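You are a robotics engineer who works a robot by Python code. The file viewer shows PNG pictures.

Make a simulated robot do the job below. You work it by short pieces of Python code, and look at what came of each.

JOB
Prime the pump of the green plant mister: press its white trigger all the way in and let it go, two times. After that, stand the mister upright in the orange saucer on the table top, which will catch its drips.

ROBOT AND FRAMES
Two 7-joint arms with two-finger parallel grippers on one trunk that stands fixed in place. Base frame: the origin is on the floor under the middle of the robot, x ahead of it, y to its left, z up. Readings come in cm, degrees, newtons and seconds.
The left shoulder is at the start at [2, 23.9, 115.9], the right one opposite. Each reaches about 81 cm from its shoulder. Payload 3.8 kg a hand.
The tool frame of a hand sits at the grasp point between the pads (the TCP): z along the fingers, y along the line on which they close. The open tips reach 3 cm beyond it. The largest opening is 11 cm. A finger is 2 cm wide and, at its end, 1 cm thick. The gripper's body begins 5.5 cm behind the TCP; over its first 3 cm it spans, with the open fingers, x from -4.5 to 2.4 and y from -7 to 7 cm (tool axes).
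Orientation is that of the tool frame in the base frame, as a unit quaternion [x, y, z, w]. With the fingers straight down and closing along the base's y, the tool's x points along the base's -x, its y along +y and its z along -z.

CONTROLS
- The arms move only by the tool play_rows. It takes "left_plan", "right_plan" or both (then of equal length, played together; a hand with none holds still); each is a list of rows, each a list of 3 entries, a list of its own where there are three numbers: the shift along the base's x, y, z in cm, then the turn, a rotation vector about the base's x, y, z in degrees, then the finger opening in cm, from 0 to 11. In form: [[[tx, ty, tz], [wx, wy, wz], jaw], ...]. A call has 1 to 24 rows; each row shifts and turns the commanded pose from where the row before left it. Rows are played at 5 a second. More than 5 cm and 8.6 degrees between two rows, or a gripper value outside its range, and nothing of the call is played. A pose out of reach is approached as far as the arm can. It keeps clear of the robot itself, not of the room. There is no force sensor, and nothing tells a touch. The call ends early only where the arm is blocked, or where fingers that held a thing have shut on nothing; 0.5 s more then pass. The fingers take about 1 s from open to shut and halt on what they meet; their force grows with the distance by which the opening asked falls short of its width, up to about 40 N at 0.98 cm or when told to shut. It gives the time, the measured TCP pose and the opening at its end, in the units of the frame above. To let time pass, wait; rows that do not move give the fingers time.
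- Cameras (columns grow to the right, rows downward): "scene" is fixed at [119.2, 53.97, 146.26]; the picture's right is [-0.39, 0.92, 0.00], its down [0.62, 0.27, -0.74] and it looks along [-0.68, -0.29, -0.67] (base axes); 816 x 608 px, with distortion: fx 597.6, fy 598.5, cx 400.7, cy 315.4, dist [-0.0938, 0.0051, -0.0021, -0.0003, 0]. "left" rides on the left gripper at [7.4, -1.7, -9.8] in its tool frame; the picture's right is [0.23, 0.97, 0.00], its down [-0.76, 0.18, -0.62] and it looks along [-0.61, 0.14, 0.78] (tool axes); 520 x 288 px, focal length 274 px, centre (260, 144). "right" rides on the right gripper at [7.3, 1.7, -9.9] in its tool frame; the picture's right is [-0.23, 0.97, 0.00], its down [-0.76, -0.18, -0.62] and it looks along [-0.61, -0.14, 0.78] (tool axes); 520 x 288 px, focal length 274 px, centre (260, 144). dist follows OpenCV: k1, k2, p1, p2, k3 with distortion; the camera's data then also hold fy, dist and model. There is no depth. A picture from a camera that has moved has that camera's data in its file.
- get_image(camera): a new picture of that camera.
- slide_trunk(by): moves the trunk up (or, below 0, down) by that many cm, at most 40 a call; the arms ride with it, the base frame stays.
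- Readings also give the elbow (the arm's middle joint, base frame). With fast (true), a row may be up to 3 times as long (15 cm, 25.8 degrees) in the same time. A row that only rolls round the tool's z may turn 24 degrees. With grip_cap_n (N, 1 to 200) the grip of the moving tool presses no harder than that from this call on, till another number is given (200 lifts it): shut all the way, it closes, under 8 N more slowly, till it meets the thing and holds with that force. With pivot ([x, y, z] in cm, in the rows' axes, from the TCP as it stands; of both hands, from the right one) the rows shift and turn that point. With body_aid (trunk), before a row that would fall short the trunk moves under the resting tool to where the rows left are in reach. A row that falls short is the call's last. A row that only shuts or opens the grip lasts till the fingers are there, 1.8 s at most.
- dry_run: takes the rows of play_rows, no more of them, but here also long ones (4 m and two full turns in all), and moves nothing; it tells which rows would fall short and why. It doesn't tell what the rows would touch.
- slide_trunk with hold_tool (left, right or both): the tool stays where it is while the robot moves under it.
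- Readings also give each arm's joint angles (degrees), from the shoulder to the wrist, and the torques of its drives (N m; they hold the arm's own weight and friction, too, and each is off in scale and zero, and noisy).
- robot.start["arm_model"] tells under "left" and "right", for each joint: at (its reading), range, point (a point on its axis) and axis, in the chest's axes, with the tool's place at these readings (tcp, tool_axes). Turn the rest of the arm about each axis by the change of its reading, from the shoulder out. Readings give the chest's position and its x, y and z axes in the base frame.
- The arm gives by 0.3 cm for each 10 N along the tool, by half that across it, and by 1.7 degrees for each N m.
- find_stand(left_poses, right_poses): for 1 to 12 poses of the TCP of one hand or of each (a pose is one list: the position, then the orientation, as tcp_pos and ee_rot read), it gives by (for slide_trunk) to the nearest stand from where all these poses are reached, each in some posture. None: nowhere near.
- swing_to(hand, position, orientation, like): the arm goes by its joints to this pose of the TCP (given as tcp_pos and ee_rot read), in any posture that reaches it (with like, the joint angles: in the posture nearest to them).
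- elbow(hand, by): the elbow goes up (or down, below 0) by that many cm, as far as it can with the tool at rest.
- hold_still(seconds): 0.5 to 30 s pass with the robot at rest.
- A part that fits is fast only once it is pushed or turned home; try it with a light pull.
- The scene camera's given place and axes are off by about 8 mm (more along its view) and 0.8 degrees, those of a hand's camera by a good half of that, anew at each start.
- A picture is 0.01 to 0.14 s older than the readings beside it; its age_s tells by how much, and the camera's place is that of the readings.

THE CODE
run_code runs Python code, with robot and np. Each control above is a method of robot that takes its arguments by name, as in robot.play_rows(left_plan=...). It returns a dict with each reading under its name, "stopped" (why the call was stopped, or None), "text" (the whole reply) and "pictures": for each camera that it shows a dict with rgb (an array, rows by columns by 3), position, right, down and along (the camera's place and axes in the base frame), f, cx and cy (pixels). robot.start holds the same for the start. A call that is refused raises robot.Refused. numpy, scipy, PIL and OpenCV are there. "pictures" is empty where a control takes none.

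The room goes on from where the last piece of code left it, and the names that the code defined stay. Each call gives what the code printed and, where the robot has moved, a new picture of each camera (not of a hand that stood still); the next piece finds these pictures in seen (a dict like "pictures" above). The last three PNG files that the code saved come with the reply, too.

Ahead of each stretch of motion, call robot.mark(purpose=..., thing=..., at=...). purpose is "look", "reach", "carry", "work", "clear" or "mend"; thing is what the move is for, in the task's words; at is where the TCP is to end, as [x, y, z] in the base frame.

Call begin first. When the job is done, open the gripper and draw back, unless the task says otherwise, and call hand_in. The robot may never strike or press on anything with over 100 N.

Request:
begin()

```text
The code runs in /workdir/runs/start0.
time: 0.0
left_tcp_pos: [42.45, 38.62, 107.91]
left_ee_rot: [0.0, 1.0, 0.0, 0.0]
left_opening: 11.01
left_joint angles: [78.9, 63.2, -55.4, 99.8, 89.1, -115.2, 34.8]
left_joint torques: [11.78, 1.94, 5.9, 0.17, -0.05, -0.07, 0.02]
left_elbow: [18.68, 51.48, 114.51]
right_tcp_pos: [42.11, 1.08, 108.19]
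right_ee_rot: [-0.001, 1.0, 0.001, 0.0]
right_opening: 11.0
right_joint angles: [93.2, 9.4, -73.9, 88.3, -87.2, 106.7, -100.3]
right_joint torques: [20.06, 0.53, 6.64, 0.19, 0.31, -0.02, 0.08]
right_elbow: [34.38, -26.35, 118.64]
trunk travel left (down, up): [-25.6, 31.4]
chest position: [-0.08, -0.01, 115.78]
chest axes: [[1.0, 0.0, 0.0], [0.0, 1.0, 0.0], [0.0, 0.0, 1.0]]
at 0 s; pictures: scene, right, left
```

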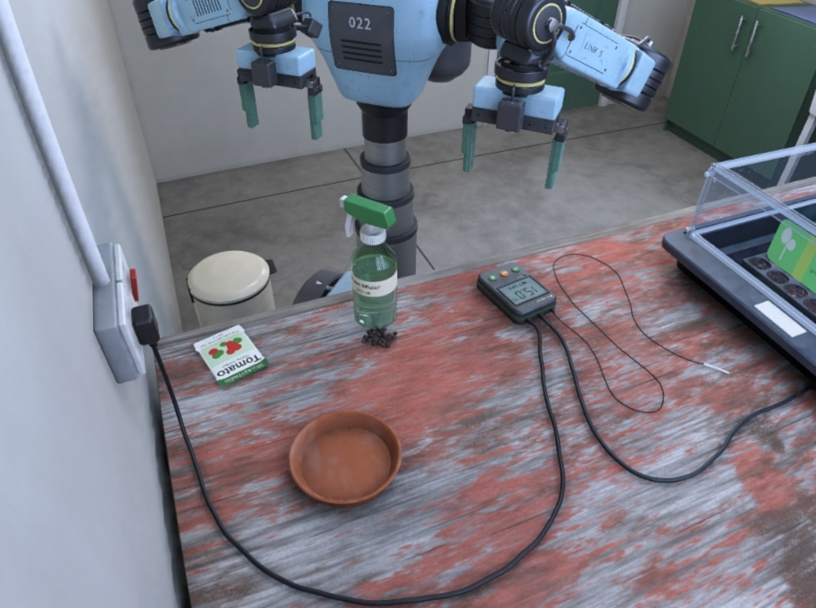

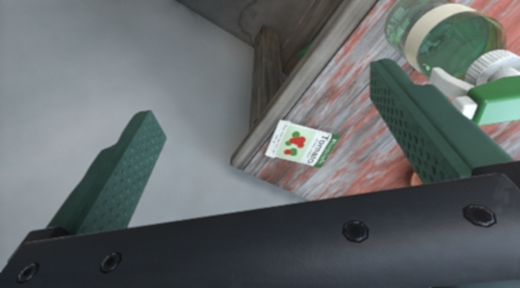

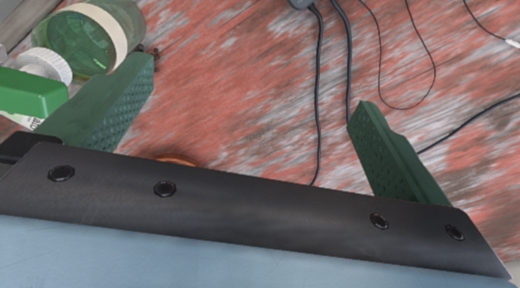

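```python
from PIL import Image
import cv2
S=robot.start
print(S.keys())
for k,p in S['pictures'].items():
    print(k,{a:(b if a!='rgb' else b.shape) for a,b in p.items()})
print(S['arm_model'])
def crop(p,box,s,name):
    im=Image.fromarray(p['rgb']).crop(box); im=im.resize((im.width*s,im.height*s),Image.BICUBIC); im.save(name)
P0=S['pictures']
crop(P0['scene'],(320,180,430,360),6,'a.png')
crop(P0['right'],(360,0,520,160),6,'b.png')
crop(P0['left'],(0,0,180,160),6,'c.png')
```

```text
dict_keys(['stopped', 'text', 'time', 'left_tcp_pos', 'left_ee_rot', 'left_opening', 'left_joint angles', 'left_joint torques', 'left_elbow', 'right_tcp_pos', 'right_ee_rot', 'right_opening', 'right_joint angles', 'right_joint torques', 'right_elbow', 'trunk travel left (down, up)', 'chest position', 'chest axes', 'pictures', 'arm_model'])
scene {'position': array([119.2 ,  53.97, 146.26]), 'right': array([-0.3941,  0.9191,  0.    ]), 'down': array([ 0.618 ,  0.265 , -0.7402]), 'along': array([-0.6803, -0.2917, -0.6724]), 'f': 597.6, 'cx': 400.7, 'cy': 315.4, 'fy': 598.5, 'dist': array([-0.0938,  0.0051, -0.0021, -0.0003,  0.    ]), 'model': 'radial', 'age_s': 0.037, 'rgb': (608, 816, 3)}
right {'position': array([ 34.91,   2.89, 118.05]), 'right': array([0.2292, 0.9734, 0.0011]), 'down': array([ 0.7608, -0.1798,  0.6236]), 'along': array([ 0.6072, -0.142 , -0.7817]), 'f': 273.6, 'cx': 260.0, 'cy': 144.0, 'age_s': 0.047, 'rgb': (288, 520, 3)}
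left {'position': array([ 35.14,  36.91, 117.76]), 'right': array([-0.2273,  0.9738, -0.0012]), 'down': array([0.7611, 0.1785, 0.6235]), 'along': array([ 0.6074,  0.1408, -0.7818]), 'f': 273.6, 'cx': 260.0, 'cy': 144.0, 'age_s': 0.043, 'rgb': (288, 520, 3)}
{'left': {'at': [78.94, 63.25, -55.38, 99.77, 89.1, -115.17, 34.81], 'range': [[-66.0, 170.0], [-23.0, 147.0], [-147.0, 147.0], [2.0, 144.0], [-164.0, 164.0], [-115.0, 115.0], [-172.0, 172.0]], 'point': [[2.0, 16.98, 0.0], [2.0, 23.88, 0.0], [6.27, 32.52, -0.83], [18.7, 51.57, -1.55], [27.48, 49.07, 2.46], [42.52, 38.62, 11.06], [42.52, 38.62, 5.56]], 'axis': [[0.0, -1.0, 0.0], [0.1918, 0.0, 0.9814], [-0.4417, -0.893, 0.0863], [0.34, -0.2557, -0.905], [-0.7432, 0.5166, -0.4252], [-0.5708, -0.8211, 0.0001], [0.0001, 0.0001, 1.0]], 'slides': [False, False, False, False, False, False, False], 'tcp': [42.52, 38.62, -7.94], 'tool_axes': [[-1.0, -0.0001, 0.0001], [-0.0001, 1.0, -0.0001], [-0.0001, -0.0001, -1.0]]}, 'right': {'at': [93.18, 9.37, -73.93, 88.27, -87.24, 106.65, -100.25], 'range': [[-66.0, 170.0], [-23.0, 147.0], [-147.0, 147.0], [2.0, 144.0], [-164.0, 164.0], [-115.0, 115.0], [-172.0, 172.0]], 'point': [[2.0, -16.98, 0.0], [2.0, -23.88, 0.0], [11.53, -25.46, 0.53], [34.18, -26.33, 2.61], [38.7, -17.92, 5.47], [42.16, 1.16, 11.27], [42.15, 1.16, 5.77]], 'axis': [[0.0, -1.0, 0.0], [0.0555, 0.0, -0.9985], [0.9851, -0.1629, 0.0547], [-0.0983, -0.2731, 0.9569], [0.1706, 0.9427, 0.2866], [-0.984, 0.1781, 0.0001], [-0.0001, 0.0, -1.0]], 'slides': [False, False, False, False, False, False, False], 'tcp': [42.15, 1.16, -7.73], 'tool_axes': [[-1.0, 0.0001, 0.0001], [0.0001, 1.0, 0.0], [-0.0001, 0.0, -1.0]]}}
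at 0 s; pictures: a.png, b.png, c.png
```

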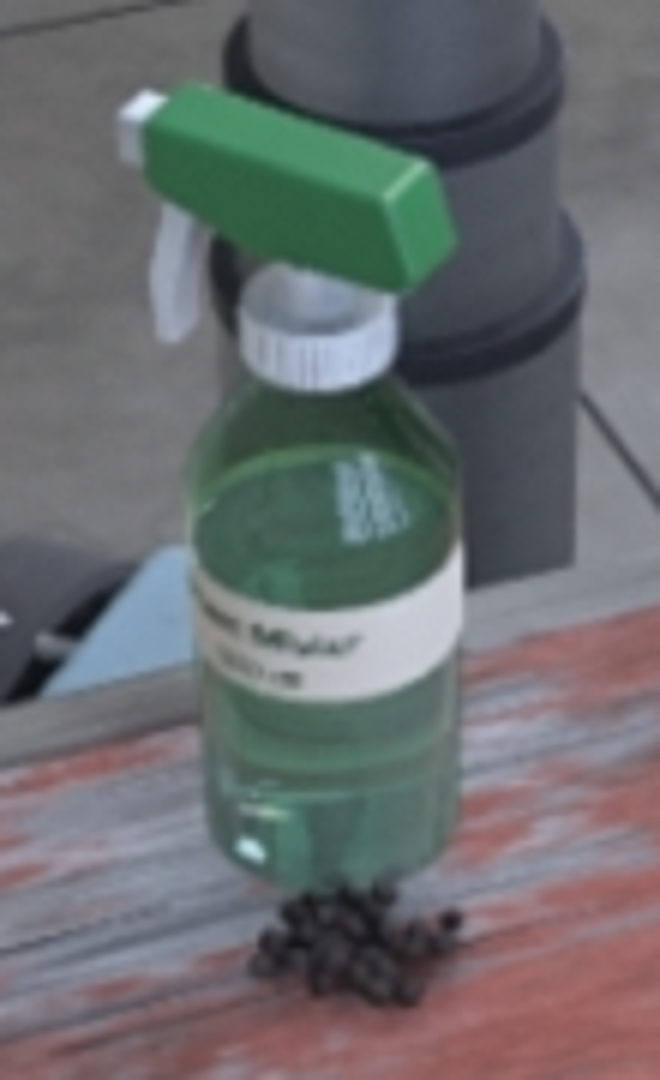

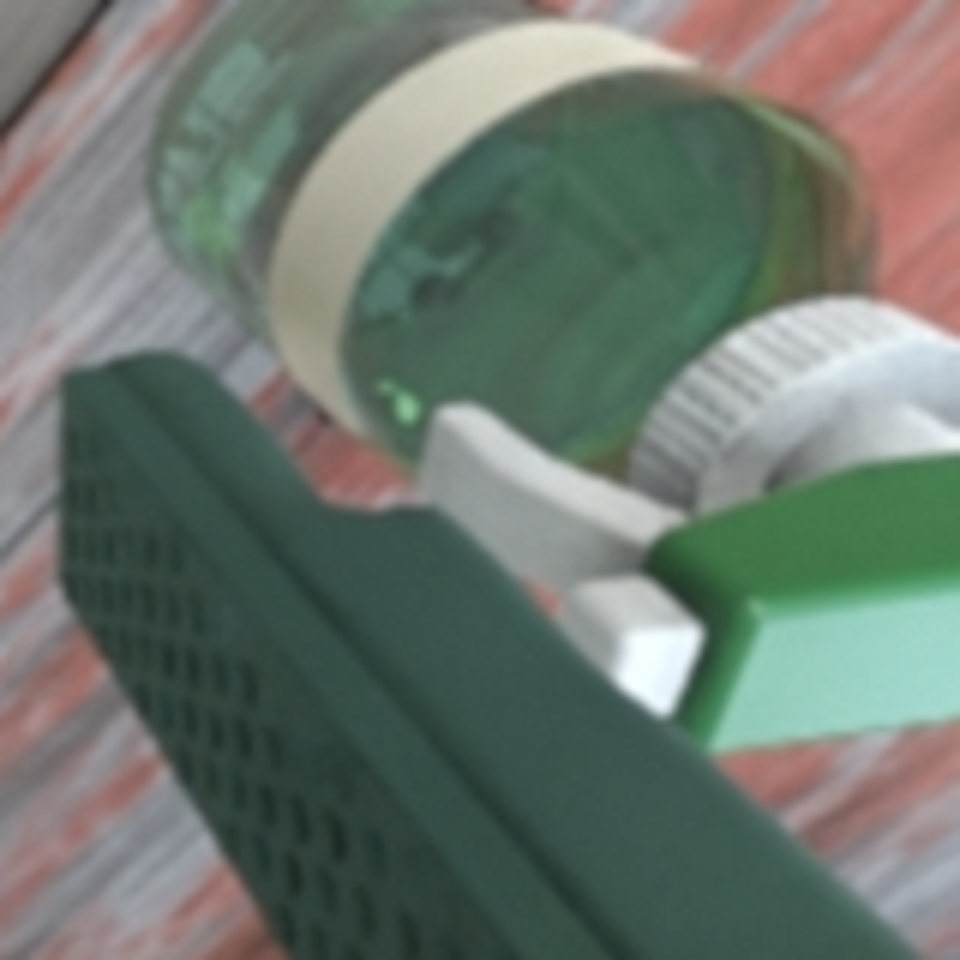

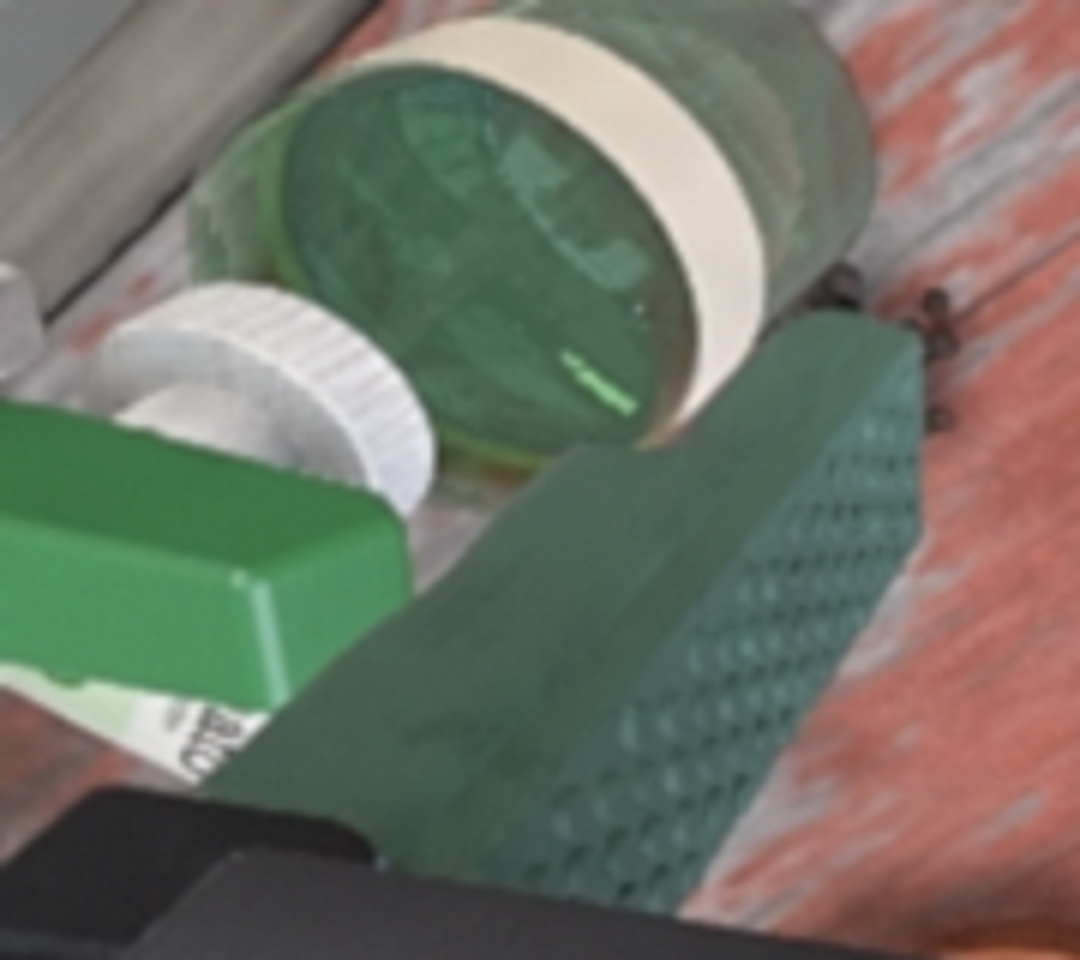

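```python
from scipy.spatial.transform import Rotation as R
from scipy.optimize import least_squares
def ray(p,u,v):
    fy=p.get('fy',p['f'])
    if 'dist' in p and p['dist'] is not None:
        K=np.array([[p['f'],0,p['cx']],[0,fy,p['cy']],[0,0,1]])
        x,y=cv2.undistortPoints(np.array([[[u,v]]],float),K,np.array(p['dist']))[0,0]
    else: x,y=(u-p['cx'])/p['f'],(v-p['cy'])/fy
    d=x*np.array(p['right'])+y*np.array(p['down'])+np.array(p['along'])
    return np.array(p['position']),d/np.linalg.norm(d)
def proj(p,X):
    X=np.atleast_2d(np.array(X,float))-p['position']
    z=X@p['along'];x=X@p['right']/z;y=X@p['down']/z
    if 'dist' in p and p['dist'] is not None:
        k1,k2,p1,p2,k3=p['dist'];r2=x*x+y*y;k=1+k1*r2+k2*r2**2+k3*r2**3
        x,y=x*k+2*p1*x*y+p2*(r2+2*x*x),y*k+p1*(r2+2*y*y)+2*p2*x*y
    return np.stack([p['f']*x+p['cx'],p.get('fy',p['f'])*y+p['cy']],1)
def tri(obs):
    A=np.zeros((3,3));b=np.zeros(3);rs=[ray(*o) for o in obs]
    for o,d in rs:
        M=np.eye(3)-np.outer(d,d);A+=M;b+=M@o
    X=np.linalg.solve(A,b)
    return X.round(2),[round(float(np.linalg.norm(np.cross(X-o,d))),2) for o,d in rs]
def atz(p,u,v,z):
    o,d=ray(p,u,v);return o+d*(z-o[2])/d[2]
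sc=lambda u,v:(P0['scene'],320+u/6-.5,180+v/6-.5)
rc=lambda u,v:(P0['right'],360+u/6-.5,v/6-.5)
lc=lambda u,v:(P0['left'],u/6-.5,v/6-.5)
print('rear robot-side top',tri([sc(425,160),lc(240,578)]))
print('rear far top',tri([sc(386,203),lc(277,705)]))
print('front robot top',tri([sc(190,85),rc(755,605)]))
print('front far top',tri([sc(150,122),rc(705,750)]))
print('nozzle top',tri([sc(143,105),rc(660,665)]))
print('trigger tip',tri([sc(175,338),rc(450,430)]))
print('trigger tip',tri([sc(175,338),rc(450,430),lc(0,300)]))
print('cap top centre',tri([sc(320,300),rc(860,480),lc(235,430)]))
for z in (72,74,76,78,80):
    print(z,atz(*sc(330,810),z),atz(P0['scene'],346,463,z))
print('seed packet',tri([(P0['scene'],194,345),(P0['right'],265,155)]),tri([(P0['scene'],240,325),(P0['right'],282,120)]),tri([(P0['scene'],269,365),(P0['right'],339,136)]))
print(proj(P0['scene'],[[42.45,38.62+6,104.9],[42.45,38.62-6,104.9],[42.11,7.08,105.2],[42.11,-5,105.2]]))
crop(P0['scene'],(150,160,470,540),3,'a.png')
crop(P0['scene'],(200,0,620,220),3,'b.png')
```

```text
rear robot-side top (array([49.31, 22.33, 98.54]), [0.0, 0.0])
rear far top (array([51.41, 22.23, 98.48]), [0.03, 0.03])
front robot top (array([49.35, 16.64, 99.6 ]), [0.71, 0.71])
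front far top (array([51.55, 16.59, 99.68]), [0.65, 0.65])
nozzle top (array([50.29, 15.84, 99.33]), [0.76, 0.76])
trigger tip (array([50.24, 16.39, 92.41]), [0.86, 0.86])
trigger tip (array([49.73, 15.97, 92.53]), [0.95, 1.0, 0.64])
cap top centre (array([50.03, 20.44, 95.08]), [0.95, 1.06, 0.76])
72 [45.75233223 17.19916412 72.        ] [76.68762949 27.04236867 72.        ]
74 [47.73045418 18.18949097 74.        ] [77.83258965 27.7675944  74.        ]
76 [49.70857612 19.17981781 76.        ] [78.9775498  28.49282013 76.        ]
78 [51.68669806 20.17014466 78.        ] [80.12250996 29.21804586 78.        ]
80 [53.66482001 21.16047151 80.        ] [81.26747011 29.94327159 80.        ]
seed packet (array([69.52, -4.24, 77.31]), [0.06, 0.06]) (array([62.36,  0.28, 77.28]), [0.32, 0.32]) (array([68.28,  9.93, 77.36]), [0.37, 0.37])
[[555.39200242 177.17901266]
 [473.80130162 160.39442701]
 [320.39090016 127.59556874]
 [256.45360869 115.8219124 ]]
at 0 s; pictures: a.png, b.png
```

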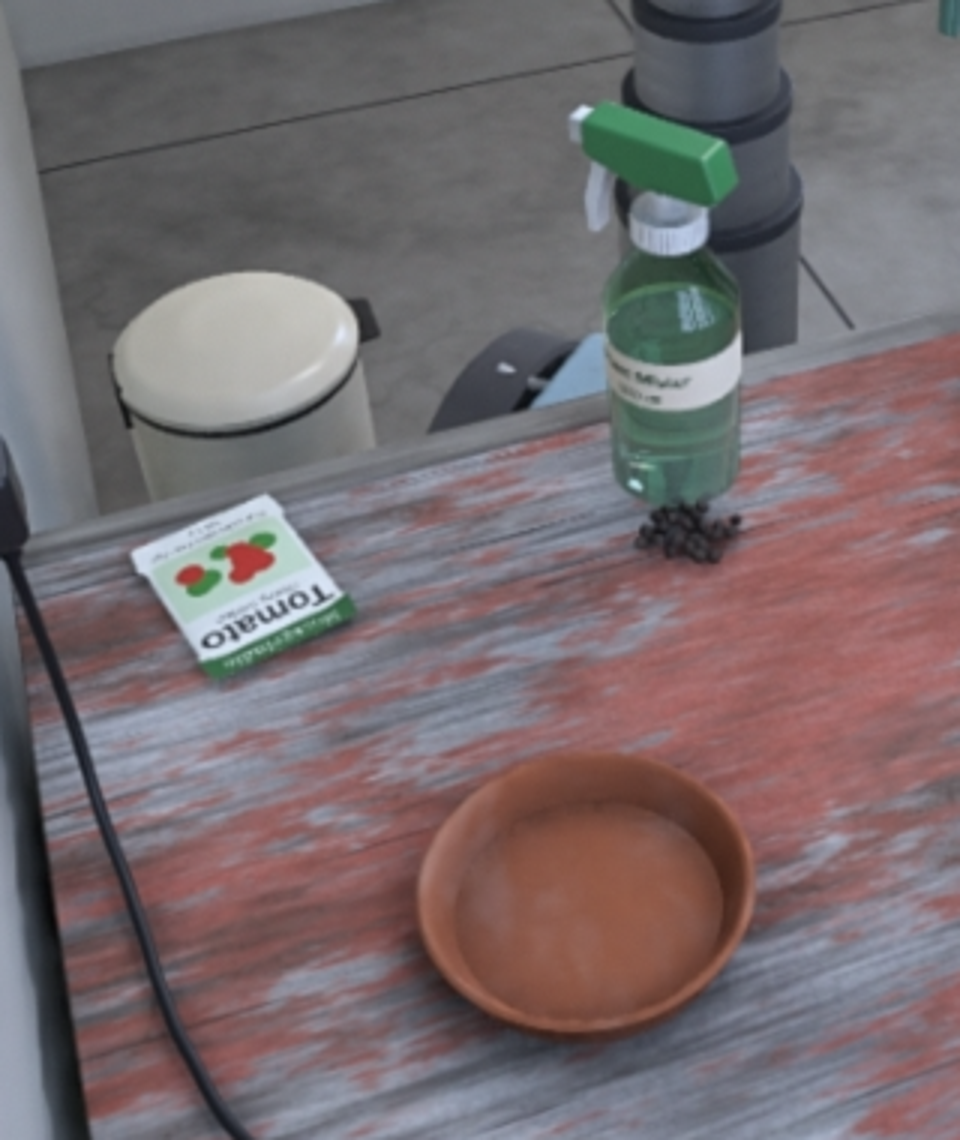

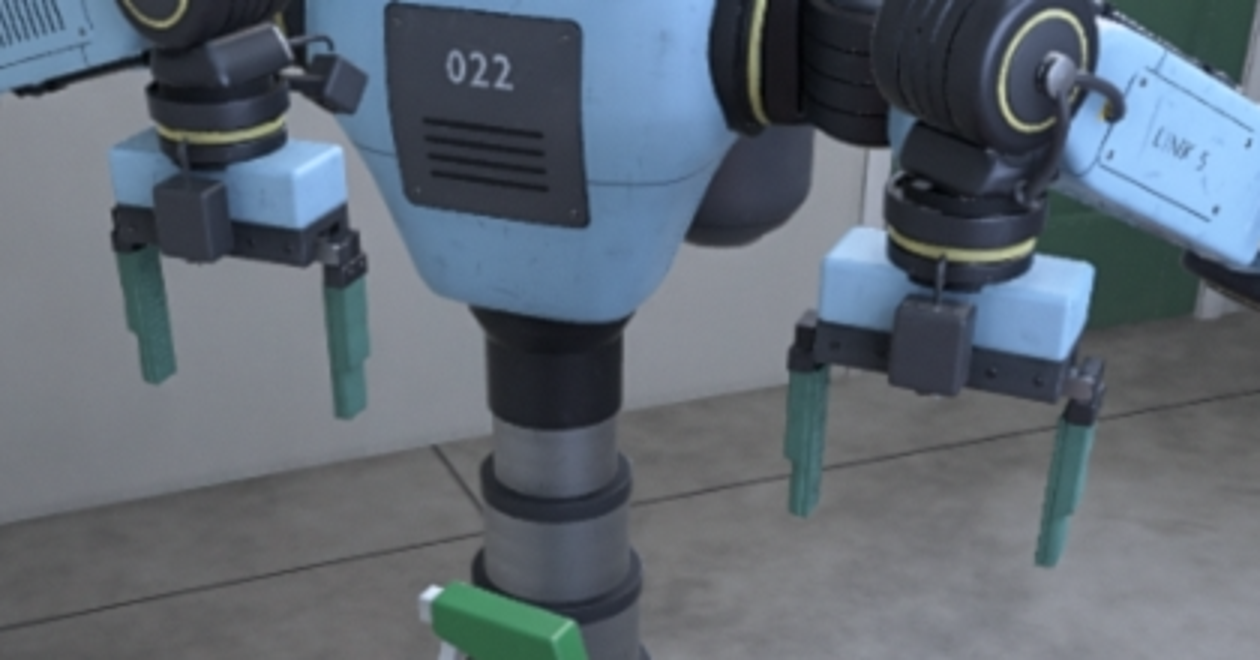

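```python
from PIL import ImageDraw
def overlay(p,box,s,name,lines=(),pts=(),col=(255,255,0)):
    im=Image.fromarray(p['rgb']).crop(box); im=im.resize((int(im.width*s),int(im.height*s)),Image.BICUBIC)
    d=ImageDraw.Draw(im)
    f=lambda X:[tuple(q) for q in (proj(p,X)+.5-np.array(box[:2]))*s]
    for L in lines: d.line(f(L),fill=col,width=1)
    for X in pts:
        u,v=f(X)[0]; d.ellipse((u-3,v-3,u+3,v+3),outline=(255,0,0))
    if name: im.save(name)
    return im
def finger_lines(pos,q,op):
    Rm=R.from_quat(q).as_matrix();L=[]
    for sg in(1,-1):
        a=sg*op/2;b=sg*(op/2+1)
        L.append([[1,a,3],[1,b,3],[-1,b,3],[-1,a,3],[1,a,3]])
        L.append([[1,a,3],[1,a,-4]]);L.append([[-1,a,3],[-1,a,-4]])
    return [np.array(l)@Rm.T+pos for l in L]
FL=finger_lines(S['left_tcp_pos'],S['left_ee_rot'],11);FR=finger_lines(S['right_tcp_pos'],S['right_ee_rot'],11)
overlay(P0['left'],(0,0,520,288),3,'a.png',FL);overlay(P0['right'],(0,0,520,288),3,'b.png',FR)
def top(p,z,x0,x1,y0,y1,res):
    xs=np.arange(x1,x0,-res);ys=np.arange(y1,y0,-res)
    X,Y=np.meshgrid(xs,ys,indexing='ij')
    uv=proj(p,np.stack([X.ravel(),Y.ravel(),np.full(X.size,z)],1)).reshape(*X.shape,2).astype(np.float32)
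    return cv2.remap(p['rgb'],uv[...,0],uv[...,1],cv2.INTER_CUBIC)
Image.fromarray(np.hstack([top(P0[k],76,25,100,-15,70,.15) for k in('scene','left','right')])).save('c.png')
```

```text
at 0 s; pictures: a.png, b.png, c.png
```

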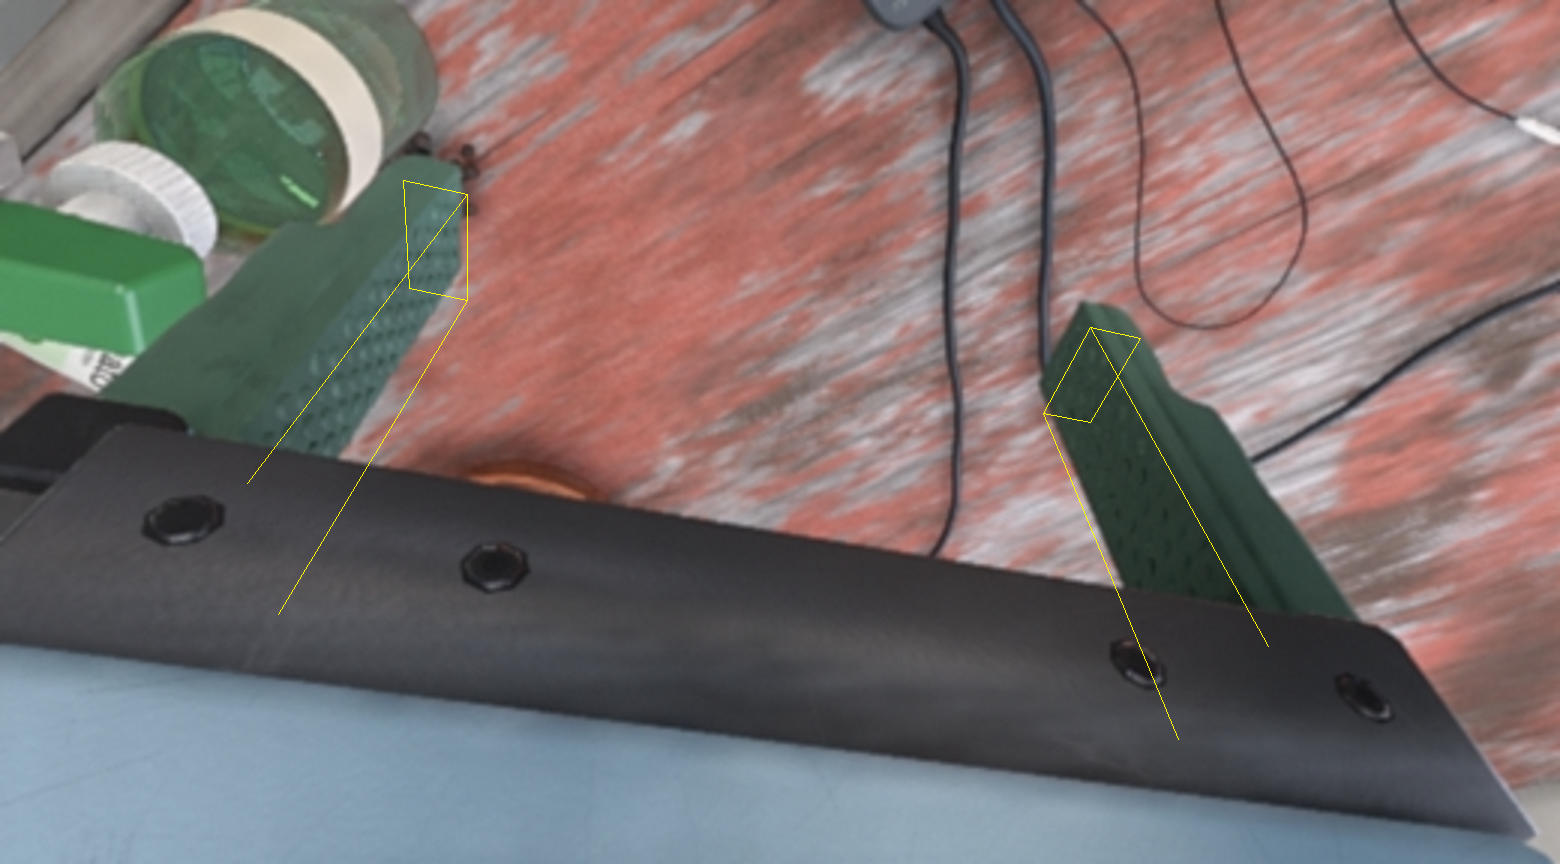

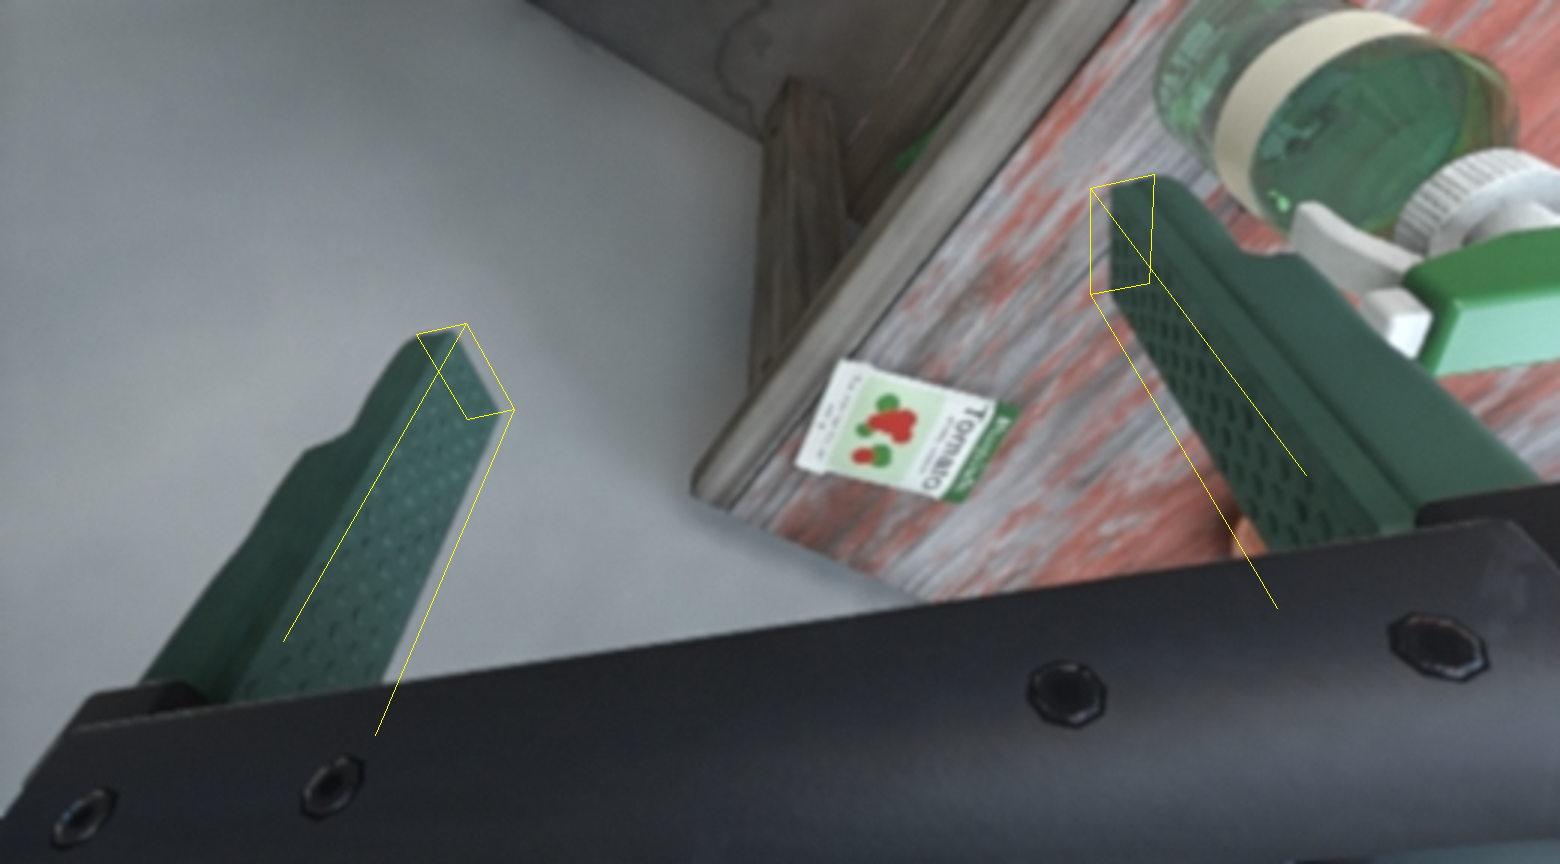

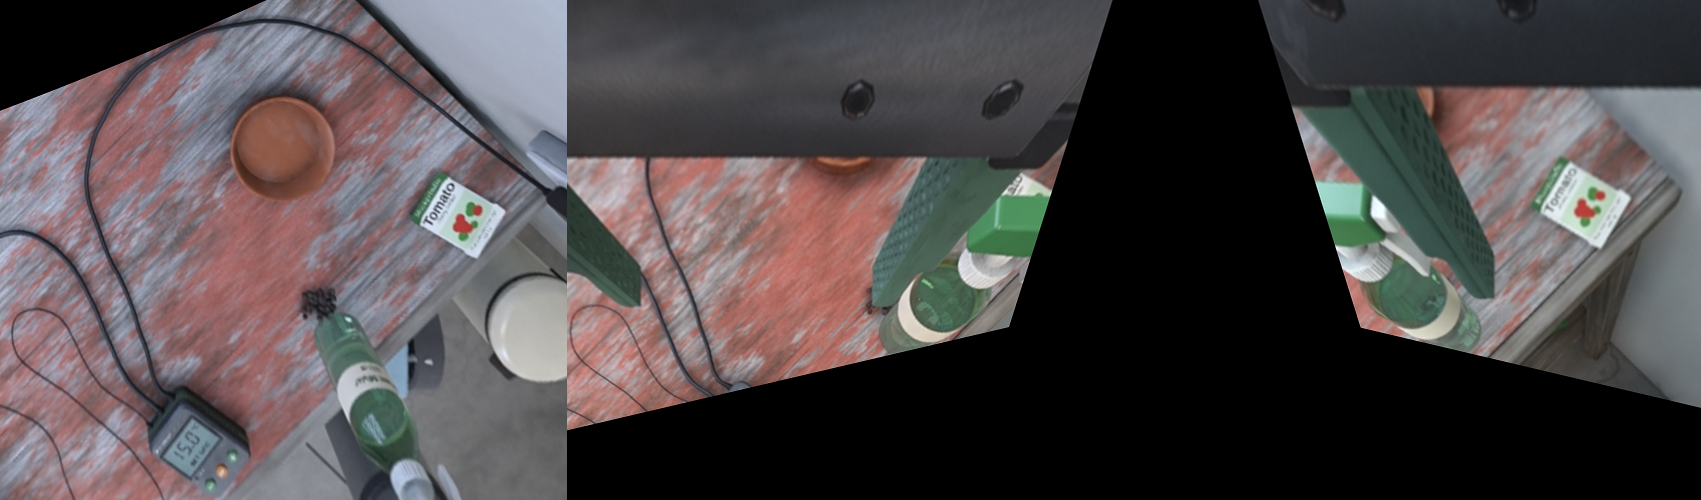

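```python
def inpoly(poly,uv): return cv2.pointPolygonTest(np.array(poly,np.float32),(float(uv[0]),float(uv[1])),False)>0
def match(pa,pb,polys,z=76.5,res=.15,ext=(25,100,-15,70),h=16,sr=22,thr=.8,step=14):
    A=top(pa,z,*ext,res);B=top(pb,z,*ext,res)
    def g(I):
        I=I.astype(np.float32);I=cv2.GaussianBlur(I,(0,0),1.0);return I-cv2.GaussianBlur(I,(0,0),8)
    A,B=g(A),g(B);out=[]
    W=lambda i,j:np.array([ext[1]-i*res,ext[3]-j*res,z])
    for i in range(h+sr,A.shape[0]-h-sr,step):
        for j in range(h+sr,A.shape[1]-h-sr,step):
            cs=proj(pb,[W(i+a,j+b) for a in(-h,0,h) for b in(-h,0,h)])
            if not any(all(inpoly(pl,c) for c in cs) for pl in polys): continue
            r=cv2.matchTemplate(A[i-h-sr:i+h+sr+1,j-h-sr:j+h+sr+1],B[i-h:i+h+1,j-h:j+h+1],cv2.TM_CCOEFF_NORMED)
            a,b=np.unravel_index(r.argmax(),r.shape)
            if r[a,b]<thr or min(a,b)==0 or max(a,b)==2*sr: continue
            n=r[a-1:a+2,b-1:b+2]
            gr=np.array([n[2,1]-n[0,1],n[1,2]-n[1,0]])/2
            H=np.array([[n[2,1]+n[0,1]-2*n[1,1],(n[2,2]+n[0,0]-n[0,2]-n[2,0])/4],[0,n[1,2]+n[1,0]-2*n[1,1]]]);H[1,0]=H[0,1]
            dd=np.clip(-np.linalg.solve(H,gr),-1,1)
            out.append((proj(pa,W(i+a-sr+dd[0],j+b-sr+dd[1]))[0],proj(pb,W(i,j))[0],r[a,b]))
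    return out
ML=match(P0['scene'],P0['left'],[[(162,1),(518,1),(518,200),(460,200),(405,130),(375,95),(345,100),(345,180),(210,160),(200,148),(125,148),(162,90)]])
MR=match(P0['scene'],P0['right'],[[(382,2),(250,172),(312,196),(405,180),(365,100),(365,55),(382,52)]],h=13,step=9)
print(len(ML),len(MR))
def corr(p,d):
    # d: 3 shift (camera axes), 3 rot (camera axes, deg)
    q=dict(p);M=np.stack([p['right'],p['down'],p['along']],1)
    U,_,Vt=np.linalg.svd(M);M=U@Vt
    q['position']=np.array(p['position'])+M@d[:3];M2=M@R.from_rotvec(np.radians(d[3:6])).as_matrix()
    q['right'],q['down'],q['along']=M2.T;return q
def toolpt(pos,q,X): return np.array(X)@R.from_quat(q).as_matrix().T+np.array(pos)
t3=lambda u,v:np.array([u/3-.5,v/3-.5])
fobs={'left':[((1,-1),t3(462,170)),((-1,-1),t3(461,270)),((1,1),t3(1082,302)),((-1,1),t3(1039,385))],
      'right':[((1,1),t3(1111,187)),((-1,1),t3(1111,292)),((1,-1),t3(450,331)),((-1,-1),t3(499,414))]}
scr={'left':[t3(183,520),t3(495,567),t3(1138,663),t3(1365,698)],'right':[t3(84,817),t3(332,787),t3(1068,693),t3(1438,647)]}
sobs=[('left',6,(200+1047/3-.5,562/3-.5)),('left',-6,(200+803/3-.5,512/3-.5)),('right',6,(200+349/3-.5,412/3-.5)),('right',-6,(200+158/3-.5,377/3-.5))]
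common=[[('scene',sc(425,160)[1:]),('left',lc(240,578)[1:])],[('scene',sc(386,203)[1:]),('left',lc(277,705)[1:])],
 [('scene',sc(143,103)[1:]),('right',rc(660,665)[1:])],[('scene',sc(190,85)[1:]),('right',rc(755,605)[1:])]]
def resid(x,verbose=False):
    D={'scene':x[0:6],'left':x[6:12],'right':x[12:18]};zt=x[18];fw,fz,fy=x[19:22];sx,sz,s1,s2=x[22:26]
    C={k:corr(P0[k],D[k]) for k in D};r={}
    r['prior']=np.r_[D['scene']/[.6,.6,1,.6,.6,.6],D['left']/[.3,.3,.4,.35,.35,.35],D['right']/[.3,.3,.4,.35,.35,.35],(fw-1)/.05,(fz-3)/.08,(fy-5.5)/.04]
    for k,M in(('left',ML),('right',MR)):
        r['t'+k]=np.concatenate([(proj(C['scene'],atz(C[k],*b,zt))[0]-a)/.7 for a,b,_ in M])
        pos,q=S[k+'_tcp_pos'],S[k+'_ee_rot']
        r['f'+k]=np.concatenate([(proj(C[k],toolpt(pos,q,[a*fw,b*fy,fz]))[0]-uv)/.7 for (a,b),uv in fobs[k]])
        r['s'+k]=np.concatenate([(proj(C[k],toolpt(pos,q,[sx,y,sz]))[0]-uv)/1. for y,uv in zip((-s2,-s1,s1,s2),scr[k])])
    r['sf']=np.concatenate([(proj(C['scene'],toolpt(S[k+'_tcp_pos'],S[k+'_ee_rot'],[0,y,fz]))[0]-uv)/.8 for k,y,uv in sobs])
    r['c']=np.concatenate([(proj(C[k],x[26+3*i:29+3*i])[0]-uv)/1. for i,c in enumerate(common) for k,uv in c])
    if verbose:
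        for k in r: print(k,np.sqrt((r[k]**2).mean()).round(2),r[k].round(1) if len(r[k])<25 else '')
    return np.concatenate(list(r.values()))
x0=np.r_[np.zeros(18),76,1,3,5.5,2,-6,2.5,5,np.tile([50,20,99],4)]
sol=least_squares(resid,x0,loss='soft_l1');print(sol.x.round(2));resid(sol.x,True)
print(np.sqrt(np.diag(np.linalg.inv(sol.jac.T@sol.jac))).round(2))
D={'scene':sol.x[0:6],'left':sol.x[6:12],'right':sol.x[12:18]};ZT=sol.x[18]
C0={k:corr(P0[k],D[k]) for k in D}
```

```text
178 179
[ 6.3000e-01 -5.5000e-01 -1.3000e-01  4.9000e-01  1.8000e-01 -7.0000e-02
  1.0000e-01  5.6000e-01 -3.6000e-01 -6.0000e-02  1.6000e-01 -1.2000e-01
  4.0000e-02 -1.2000e-01  4.5000e-01  6.0000e-02 -1.2000e-01  3.4000e-01
  7.8120e+01  9.6000e-01  3.0100e+00  5.6300e+00  2.3500e+00 -6.4800e+00
  2.5300e+00  4.6100e+00  4.8920e+01  2.3180e+01  1.0003e+02  5.0970e+01
  2.3080e+01  9.9920e+01  4.9250e+01  1.5610e+01  1.0013e+02  4.8420e+01
  1.6380e+01  1.0035e+02]
prior 1.02 [ 1.  -0.9 -0.1  0.8  0.3 -0.1  0.3  1.9 -0.9 -0.2  0.4 -0.3  0.1 -0.4
  1.1  0.2 -0.3  1.  -0.8  0.1  3.3]
tleft 0.22 
fleft 1.02 [-1.2 -2.1 -0.3 -1.2 -0.6  0.4 -0.7 -0.1]
sleft 0.61 [ 0.9 -0.4  0.9 -0.1  0.3  0.7 -0.5  0.5]
tright 1.6 
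fright 1.11 [-1.6 -0.4 -1.8  0.2  0.1  1.  -0.1  1.6]
sright 1.5 [-0.3  2.6  0.5  1.1  0.5 -1.2  0.4 -2.8]
sf 0.45 [ 0.4 -0.   0.6 -0.4 -0.9 -0.3 -0.3 -0.4]
c 0.3 [ 0.4  0.3 -0.2  0.   0.5  0.5 -0.3  0.1  0.7 -0.1 -0.2  0.1 -0.2  0.1
  0.1 -0. ]
[0.22 0.23 0.23 0.13 0.12 0.07 0.03 0.07 0.1  0.13 0.11 0.09 0.04 0.06
 0.1  0.1  0.14 0.11 0.13 0.02 0.08 0.04 0.07 0.11 0.04 0.07 0.11 0.11
 0.16 0.12 0.12 0.16 0.12 0.1  0.15 0.11 0.1  0.15]
at 0 s; pictures: none, as the robot has not moved
```

```python
np.set_printoptions(suppress=True,precision=2)
sc=lambda u,v:(C0['scene'],320+u/6-.5,180+v/6-.5)
rc=lambda u,v:(C0['right'],360+u/6-.5,v/6-.5)
lc=lambda u,v:(C0['left'],u/6-.5,v/6-.5)
def fitcircle(obs,x0,zfix=None):
    def f(x):
        z=x[2] if zfix is None else zfix
        return [np.linalg.norm(atz(*o,z)[:2]-x[:2])-x[3] for o in obs]+[1e-3*(x[2]-x0[2])]
    s=least_squares(f,x0);return s.x,np.abs(s.fun).max().round(2)
print('label top',fitcircle([sc(200,570),sc(240,598),sc(320,612),sc(400,592),sc(455,548),rc(340,350),rc(375,240),rc(470,135),rc(560,85),rc(660,68),lc(340,70),lc(430,62),lc(540,110),lc(640,205),lc(695,320),lc(690,400)],[50,20,88,3.5]))
print('label bottom',fitcircle([sc(205,665),sc(250,692),sc(320,703),sc(400,685),sc(455,645),rc(270,290),rc(300,190),rc(390,90),rc(480,35),rc(560,20),lc(480,15),lc(580,45),lc(690,140),lc(755,240),lc(762,320)],[50,20,85,3.5]))
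print('cap bottom',fitcircle([sc(245,362),sc(280,385),sc(320,390),sc(360,383),sc(393,358),rc(632,460),rc(660,395),rc(740,328),rc(830,296),lc(170,300),lc(240,282),lc(320,308),lc(400,380),lc(433,450)],[50,20,95,1.8]))
print('cap top',fitcircle([sc(243,310),sc(280,335),sc(320,340),sc(360,332),sc(393,305),rc(700,490),rc(730,425),rc(810,360),rc(900,335),lc(100,360),lc(175,330),lc(260,358),lc(340,430),lc(365,485)],[50,20,96,1.8]))
print('trigger tip',tri([sc(178,336),rc(450,430),lc(0,300)]))
print('trigger tip',tri([sc(178,336),rc(450,430)]))
print('front far top',tri([sc(172,97),rc(705,750)]), atz(*rc(705,750),100.2),atz(*rc(755,605),100.2),atz(*rc(958,585),100.2),atz(*rc(958,718),100.2))
print(atz(*lc(240,578),100.1),atz(*lc(277,705),100.1),atz(*lc(2,530),100.1),atz(*lc(2,660),100.1))
print('rear bottom',tri([sc(457,240),lc(395,510)]))
s3=lambda u,v:(C0['scene'],150+u/3-.5,160+v/3-.5)
rim=[s3(418,900),s3(445,825),s3(510,770),s3(590,752),s3(680,778),s3(738,830),s3(755,885),s3(735,945),s3(670,1008),s3(580,1034),s3(490,1010),s3(435,960)]
for z in (79.5,80,80.5,81,81.5): print(z,fitcircle(rim,[78,28,z,7],z))
print(fitcircle(rim+[(C0['left'],*t3(500,477)),(C0['left'],*t3(550,478)),(C0['left'],*t3(585,494)),(C0['right'],*t3(1232,545)),(C0['right'],*t3(1240,520))],[78,28,80,7]))
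print('floor',fitcircle([s3(457,905),s3(490,838),s3(590,800),s3(685,830),s3(722,895),s3(690,975),s3(590,1018),s3(485,975)],[78,28,78.6,6],78.6))
crop(P0['scene'],(330,185,405,255),14,'a.png')
print([atz(C0['scene'],u,v,ZT) for u,v in((157,340),(430,273),(695,207),(663,240),(480,278),(520,320))])
```

```text
label top (array([49.84, 20.4 , 88.68,  3.71]), np.float64(0.11))
label bottom (array([49.94, 20.41, 85.82,  3.86]), np.float64(0.21))
cap bottom (array([49.8 , 20.48, 94.41,  1.99]), np.float64(0.05))
cap top (array([49.77, 20.43, 95.8 ,  1.85]), np.float64(0.14))
trigger tip (array([49.35, 16.17, 93.47]), [0.17, 0.18, 0.19])
trigger tip (array([49.36, 16.27, 93.34]), [0.12, 0.12])
front far top (array([ 50.03,  16.34, 100.77]), [0.38, 0.38]) [ 50.7   16.43 100.2 ] [ 48.54  16.49 100.2 ] [ 48.82  18.79 100.2 ] [ 50.93  19.44 100.2 ]
[ 48.87  23.25 100.1 ] [ 50.81  23.24 100.1 ] [ 48.82  20.58 100.1 ] [ 50.88  19.94 100.1 ]
rear bottom (array([48.85, 23.94, 97.93]), [0.01, 0.01])
79.5 (array([78.15, 29.12, 79.5 ,  7.5 ]), np.float64(0.21))
80 (array([78.45, 29.31, 80.  ,  7.45]), np.float64(0.21))
80.5 (array([78.75, 29.5 , 80.5 ,  7.39]), np.float64(0.21))
81 (array([79.05, 29.68, 81.  ,  7.33]), np.float64(0.21))
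81.5 (array([79.35, 29.87, 81.5 ,  7.28]), np.float64(0.2))
(array([78.85, 29.6 , 80.68,  7.37]), np.float64(0.3))
floor (array([78.44, 29.42, 78.6 ,  5.91]), np.float64(0.14))
[array([ 69.77, -10.49,  78.12]), array([34.81, 24.81, 78.12]), array([-11.56,  70.77,  78.12]), array([ 5.24, 64.93, 78.12]), array([32.53, 33.89, 78.12]), array([40.93, 43.73, 78.12])]
at 0 s; pictures: a.png
```

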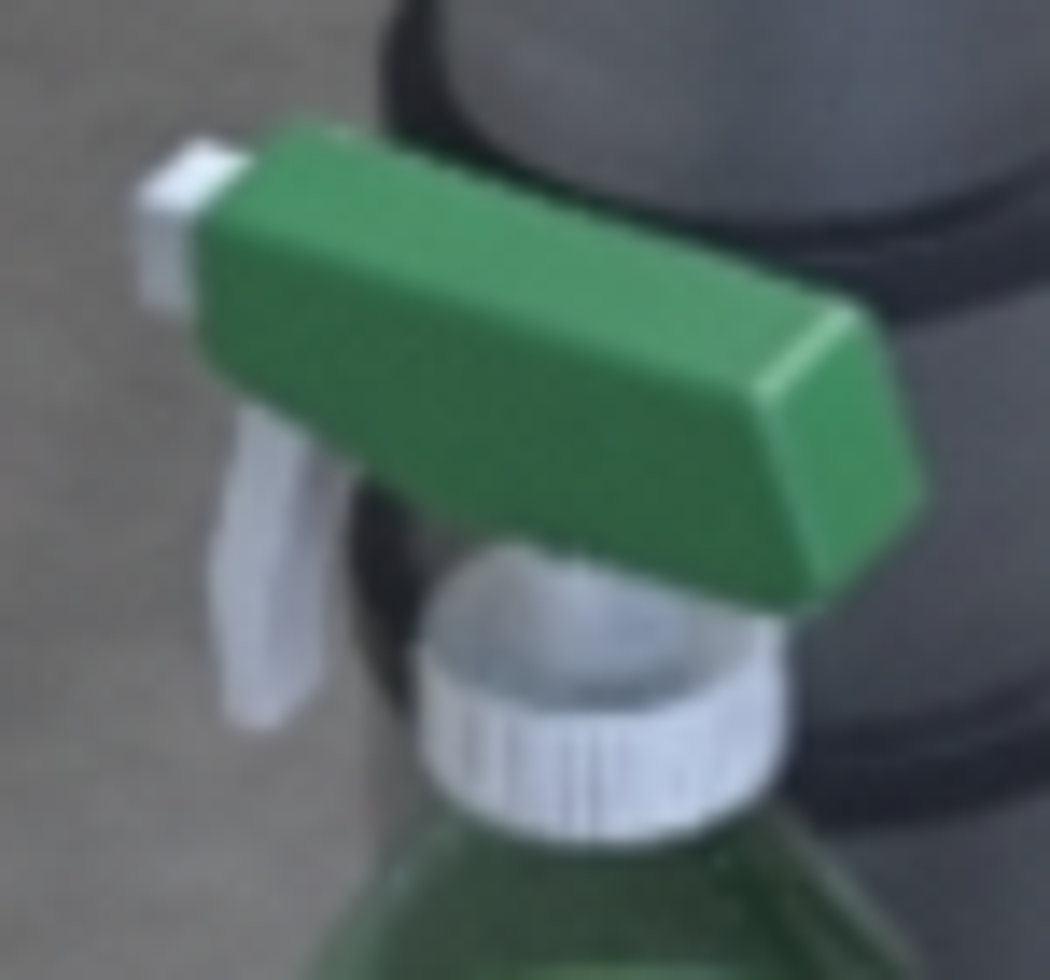

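```python
AX=np.array([49.8,20.45,0]);yaw=np.radians(-3)
U=np.array([np.sin(yaw),-np.cos(yaw),0]);N=np.array([np.cos(yaw),np.sin(yaw),0]) # U nozzle direction, N across
def side(p,off,res=.025,ax=None):
    ax=AX if ax is None else ax
    us=np.arange(7,-6,-res);zs=np.arange(102,87,-res)
    Z,Uu=np.meshgrid(zs,us,indexing='ij')
    X=ax+off*N+Uu.reshape(-1,1)*U+Z.reshape(-1,1)*np.array([0,0,1])
    uv=proj(p,X).reshape(*Z.shape,2).astype(np.float32)
    im=Image.fromarray(cv2.remap(p['rgb'],uv[...,0],uv[...,1],cv2.INTER_CUBIC));d=ImageDraw.Draw(im)
    for u in range(-5,7):
        d.text(((7-u)/res,0),str(u),fill=(255,255,0))
        for z in range(88,102):
            x,y=(7-u)/res,(102-z)/res;d.line((x-2,y,x+2,y),fill=(255,0,0));d.line((x,y-2,x,y+2),fill=(255,0,0))
            if u==0:d.text((0,y-5),str(z),fill=(255,255,0))
    return np.array(im)
Image.fromarray(np.hstack([side(C0['scene'],0),side(C0['scene'],.6),side(C0['right'],-.6)])).save('a.png')
Image.fromarray(np.hstack([side(C0['scene'],1.2),side(C0['left'],-1.2),side(C0['right'],-1.2)])).save('b.png')
def ori(yawd,pitch,up=True,roll=0):
    y,p=np.radians(yawd),np.radians(pitch)
    z=np.array([np.cos(y)*np.cos(p),np.sin(y)*np.cos(p),-np.sin(p)]);yy=np.array([-np.sin(y),np.cos(y),0])*(-1 if up else 1)
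    return R.from_matrix(np.stack([np.cross(yy,z),yy,z],1))*R.from_euler('z',roll,degrees=True)
for hand in('left','right'):
  for up in(True,False):
    for name,poses in (('press',[[49,20,94.7,*ori(-3,0,up).as_quat()],[41,20,94.7,*ori(-3,0,up).as_quat()]]),
                       ('grab',[[49.8,20.4,87,*ori(0 if hand=='left' else 40,20,up).as_quat()]]),
                       ('place',[[78.8,29.6,87.5,*ori(3 if hand=='left' else 35,20,up).as_quat()],[78.8,29.6,92,*ori(3 if hand=='left' else 35,20,up).as_quat()]]),
                       ('place0',[[78.8,29.6,87.5,*ori(3 if hand=='left' else 35,0,up).as_quat()],[78.8,29.6,92,*ori(3 if hand=='left' else 35,0,up).as_quat()]])):
        try: print(hand,up,name,robot.find_stand(**{hand+'_poses':[[float(v) for v in p] for p in poses]})['text'])
        except Exception as e: print(e)
```

```text
left True press by: 0.0
left True grab by: 0.0
left True place by: None
left True place0 by: -20.0
left False press by: 0.0
left False grab by: 0.0
left False place by: None
left False place0 by: -20.0
right True press by: None
right True grab by: -10.0
right True place by: None
right True place0 by: None
right False press by: None
right False grab by: -10.0
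right False place by: None
right False place0 by: None
at 0 s; pictures: scene, a.png, b.png
```

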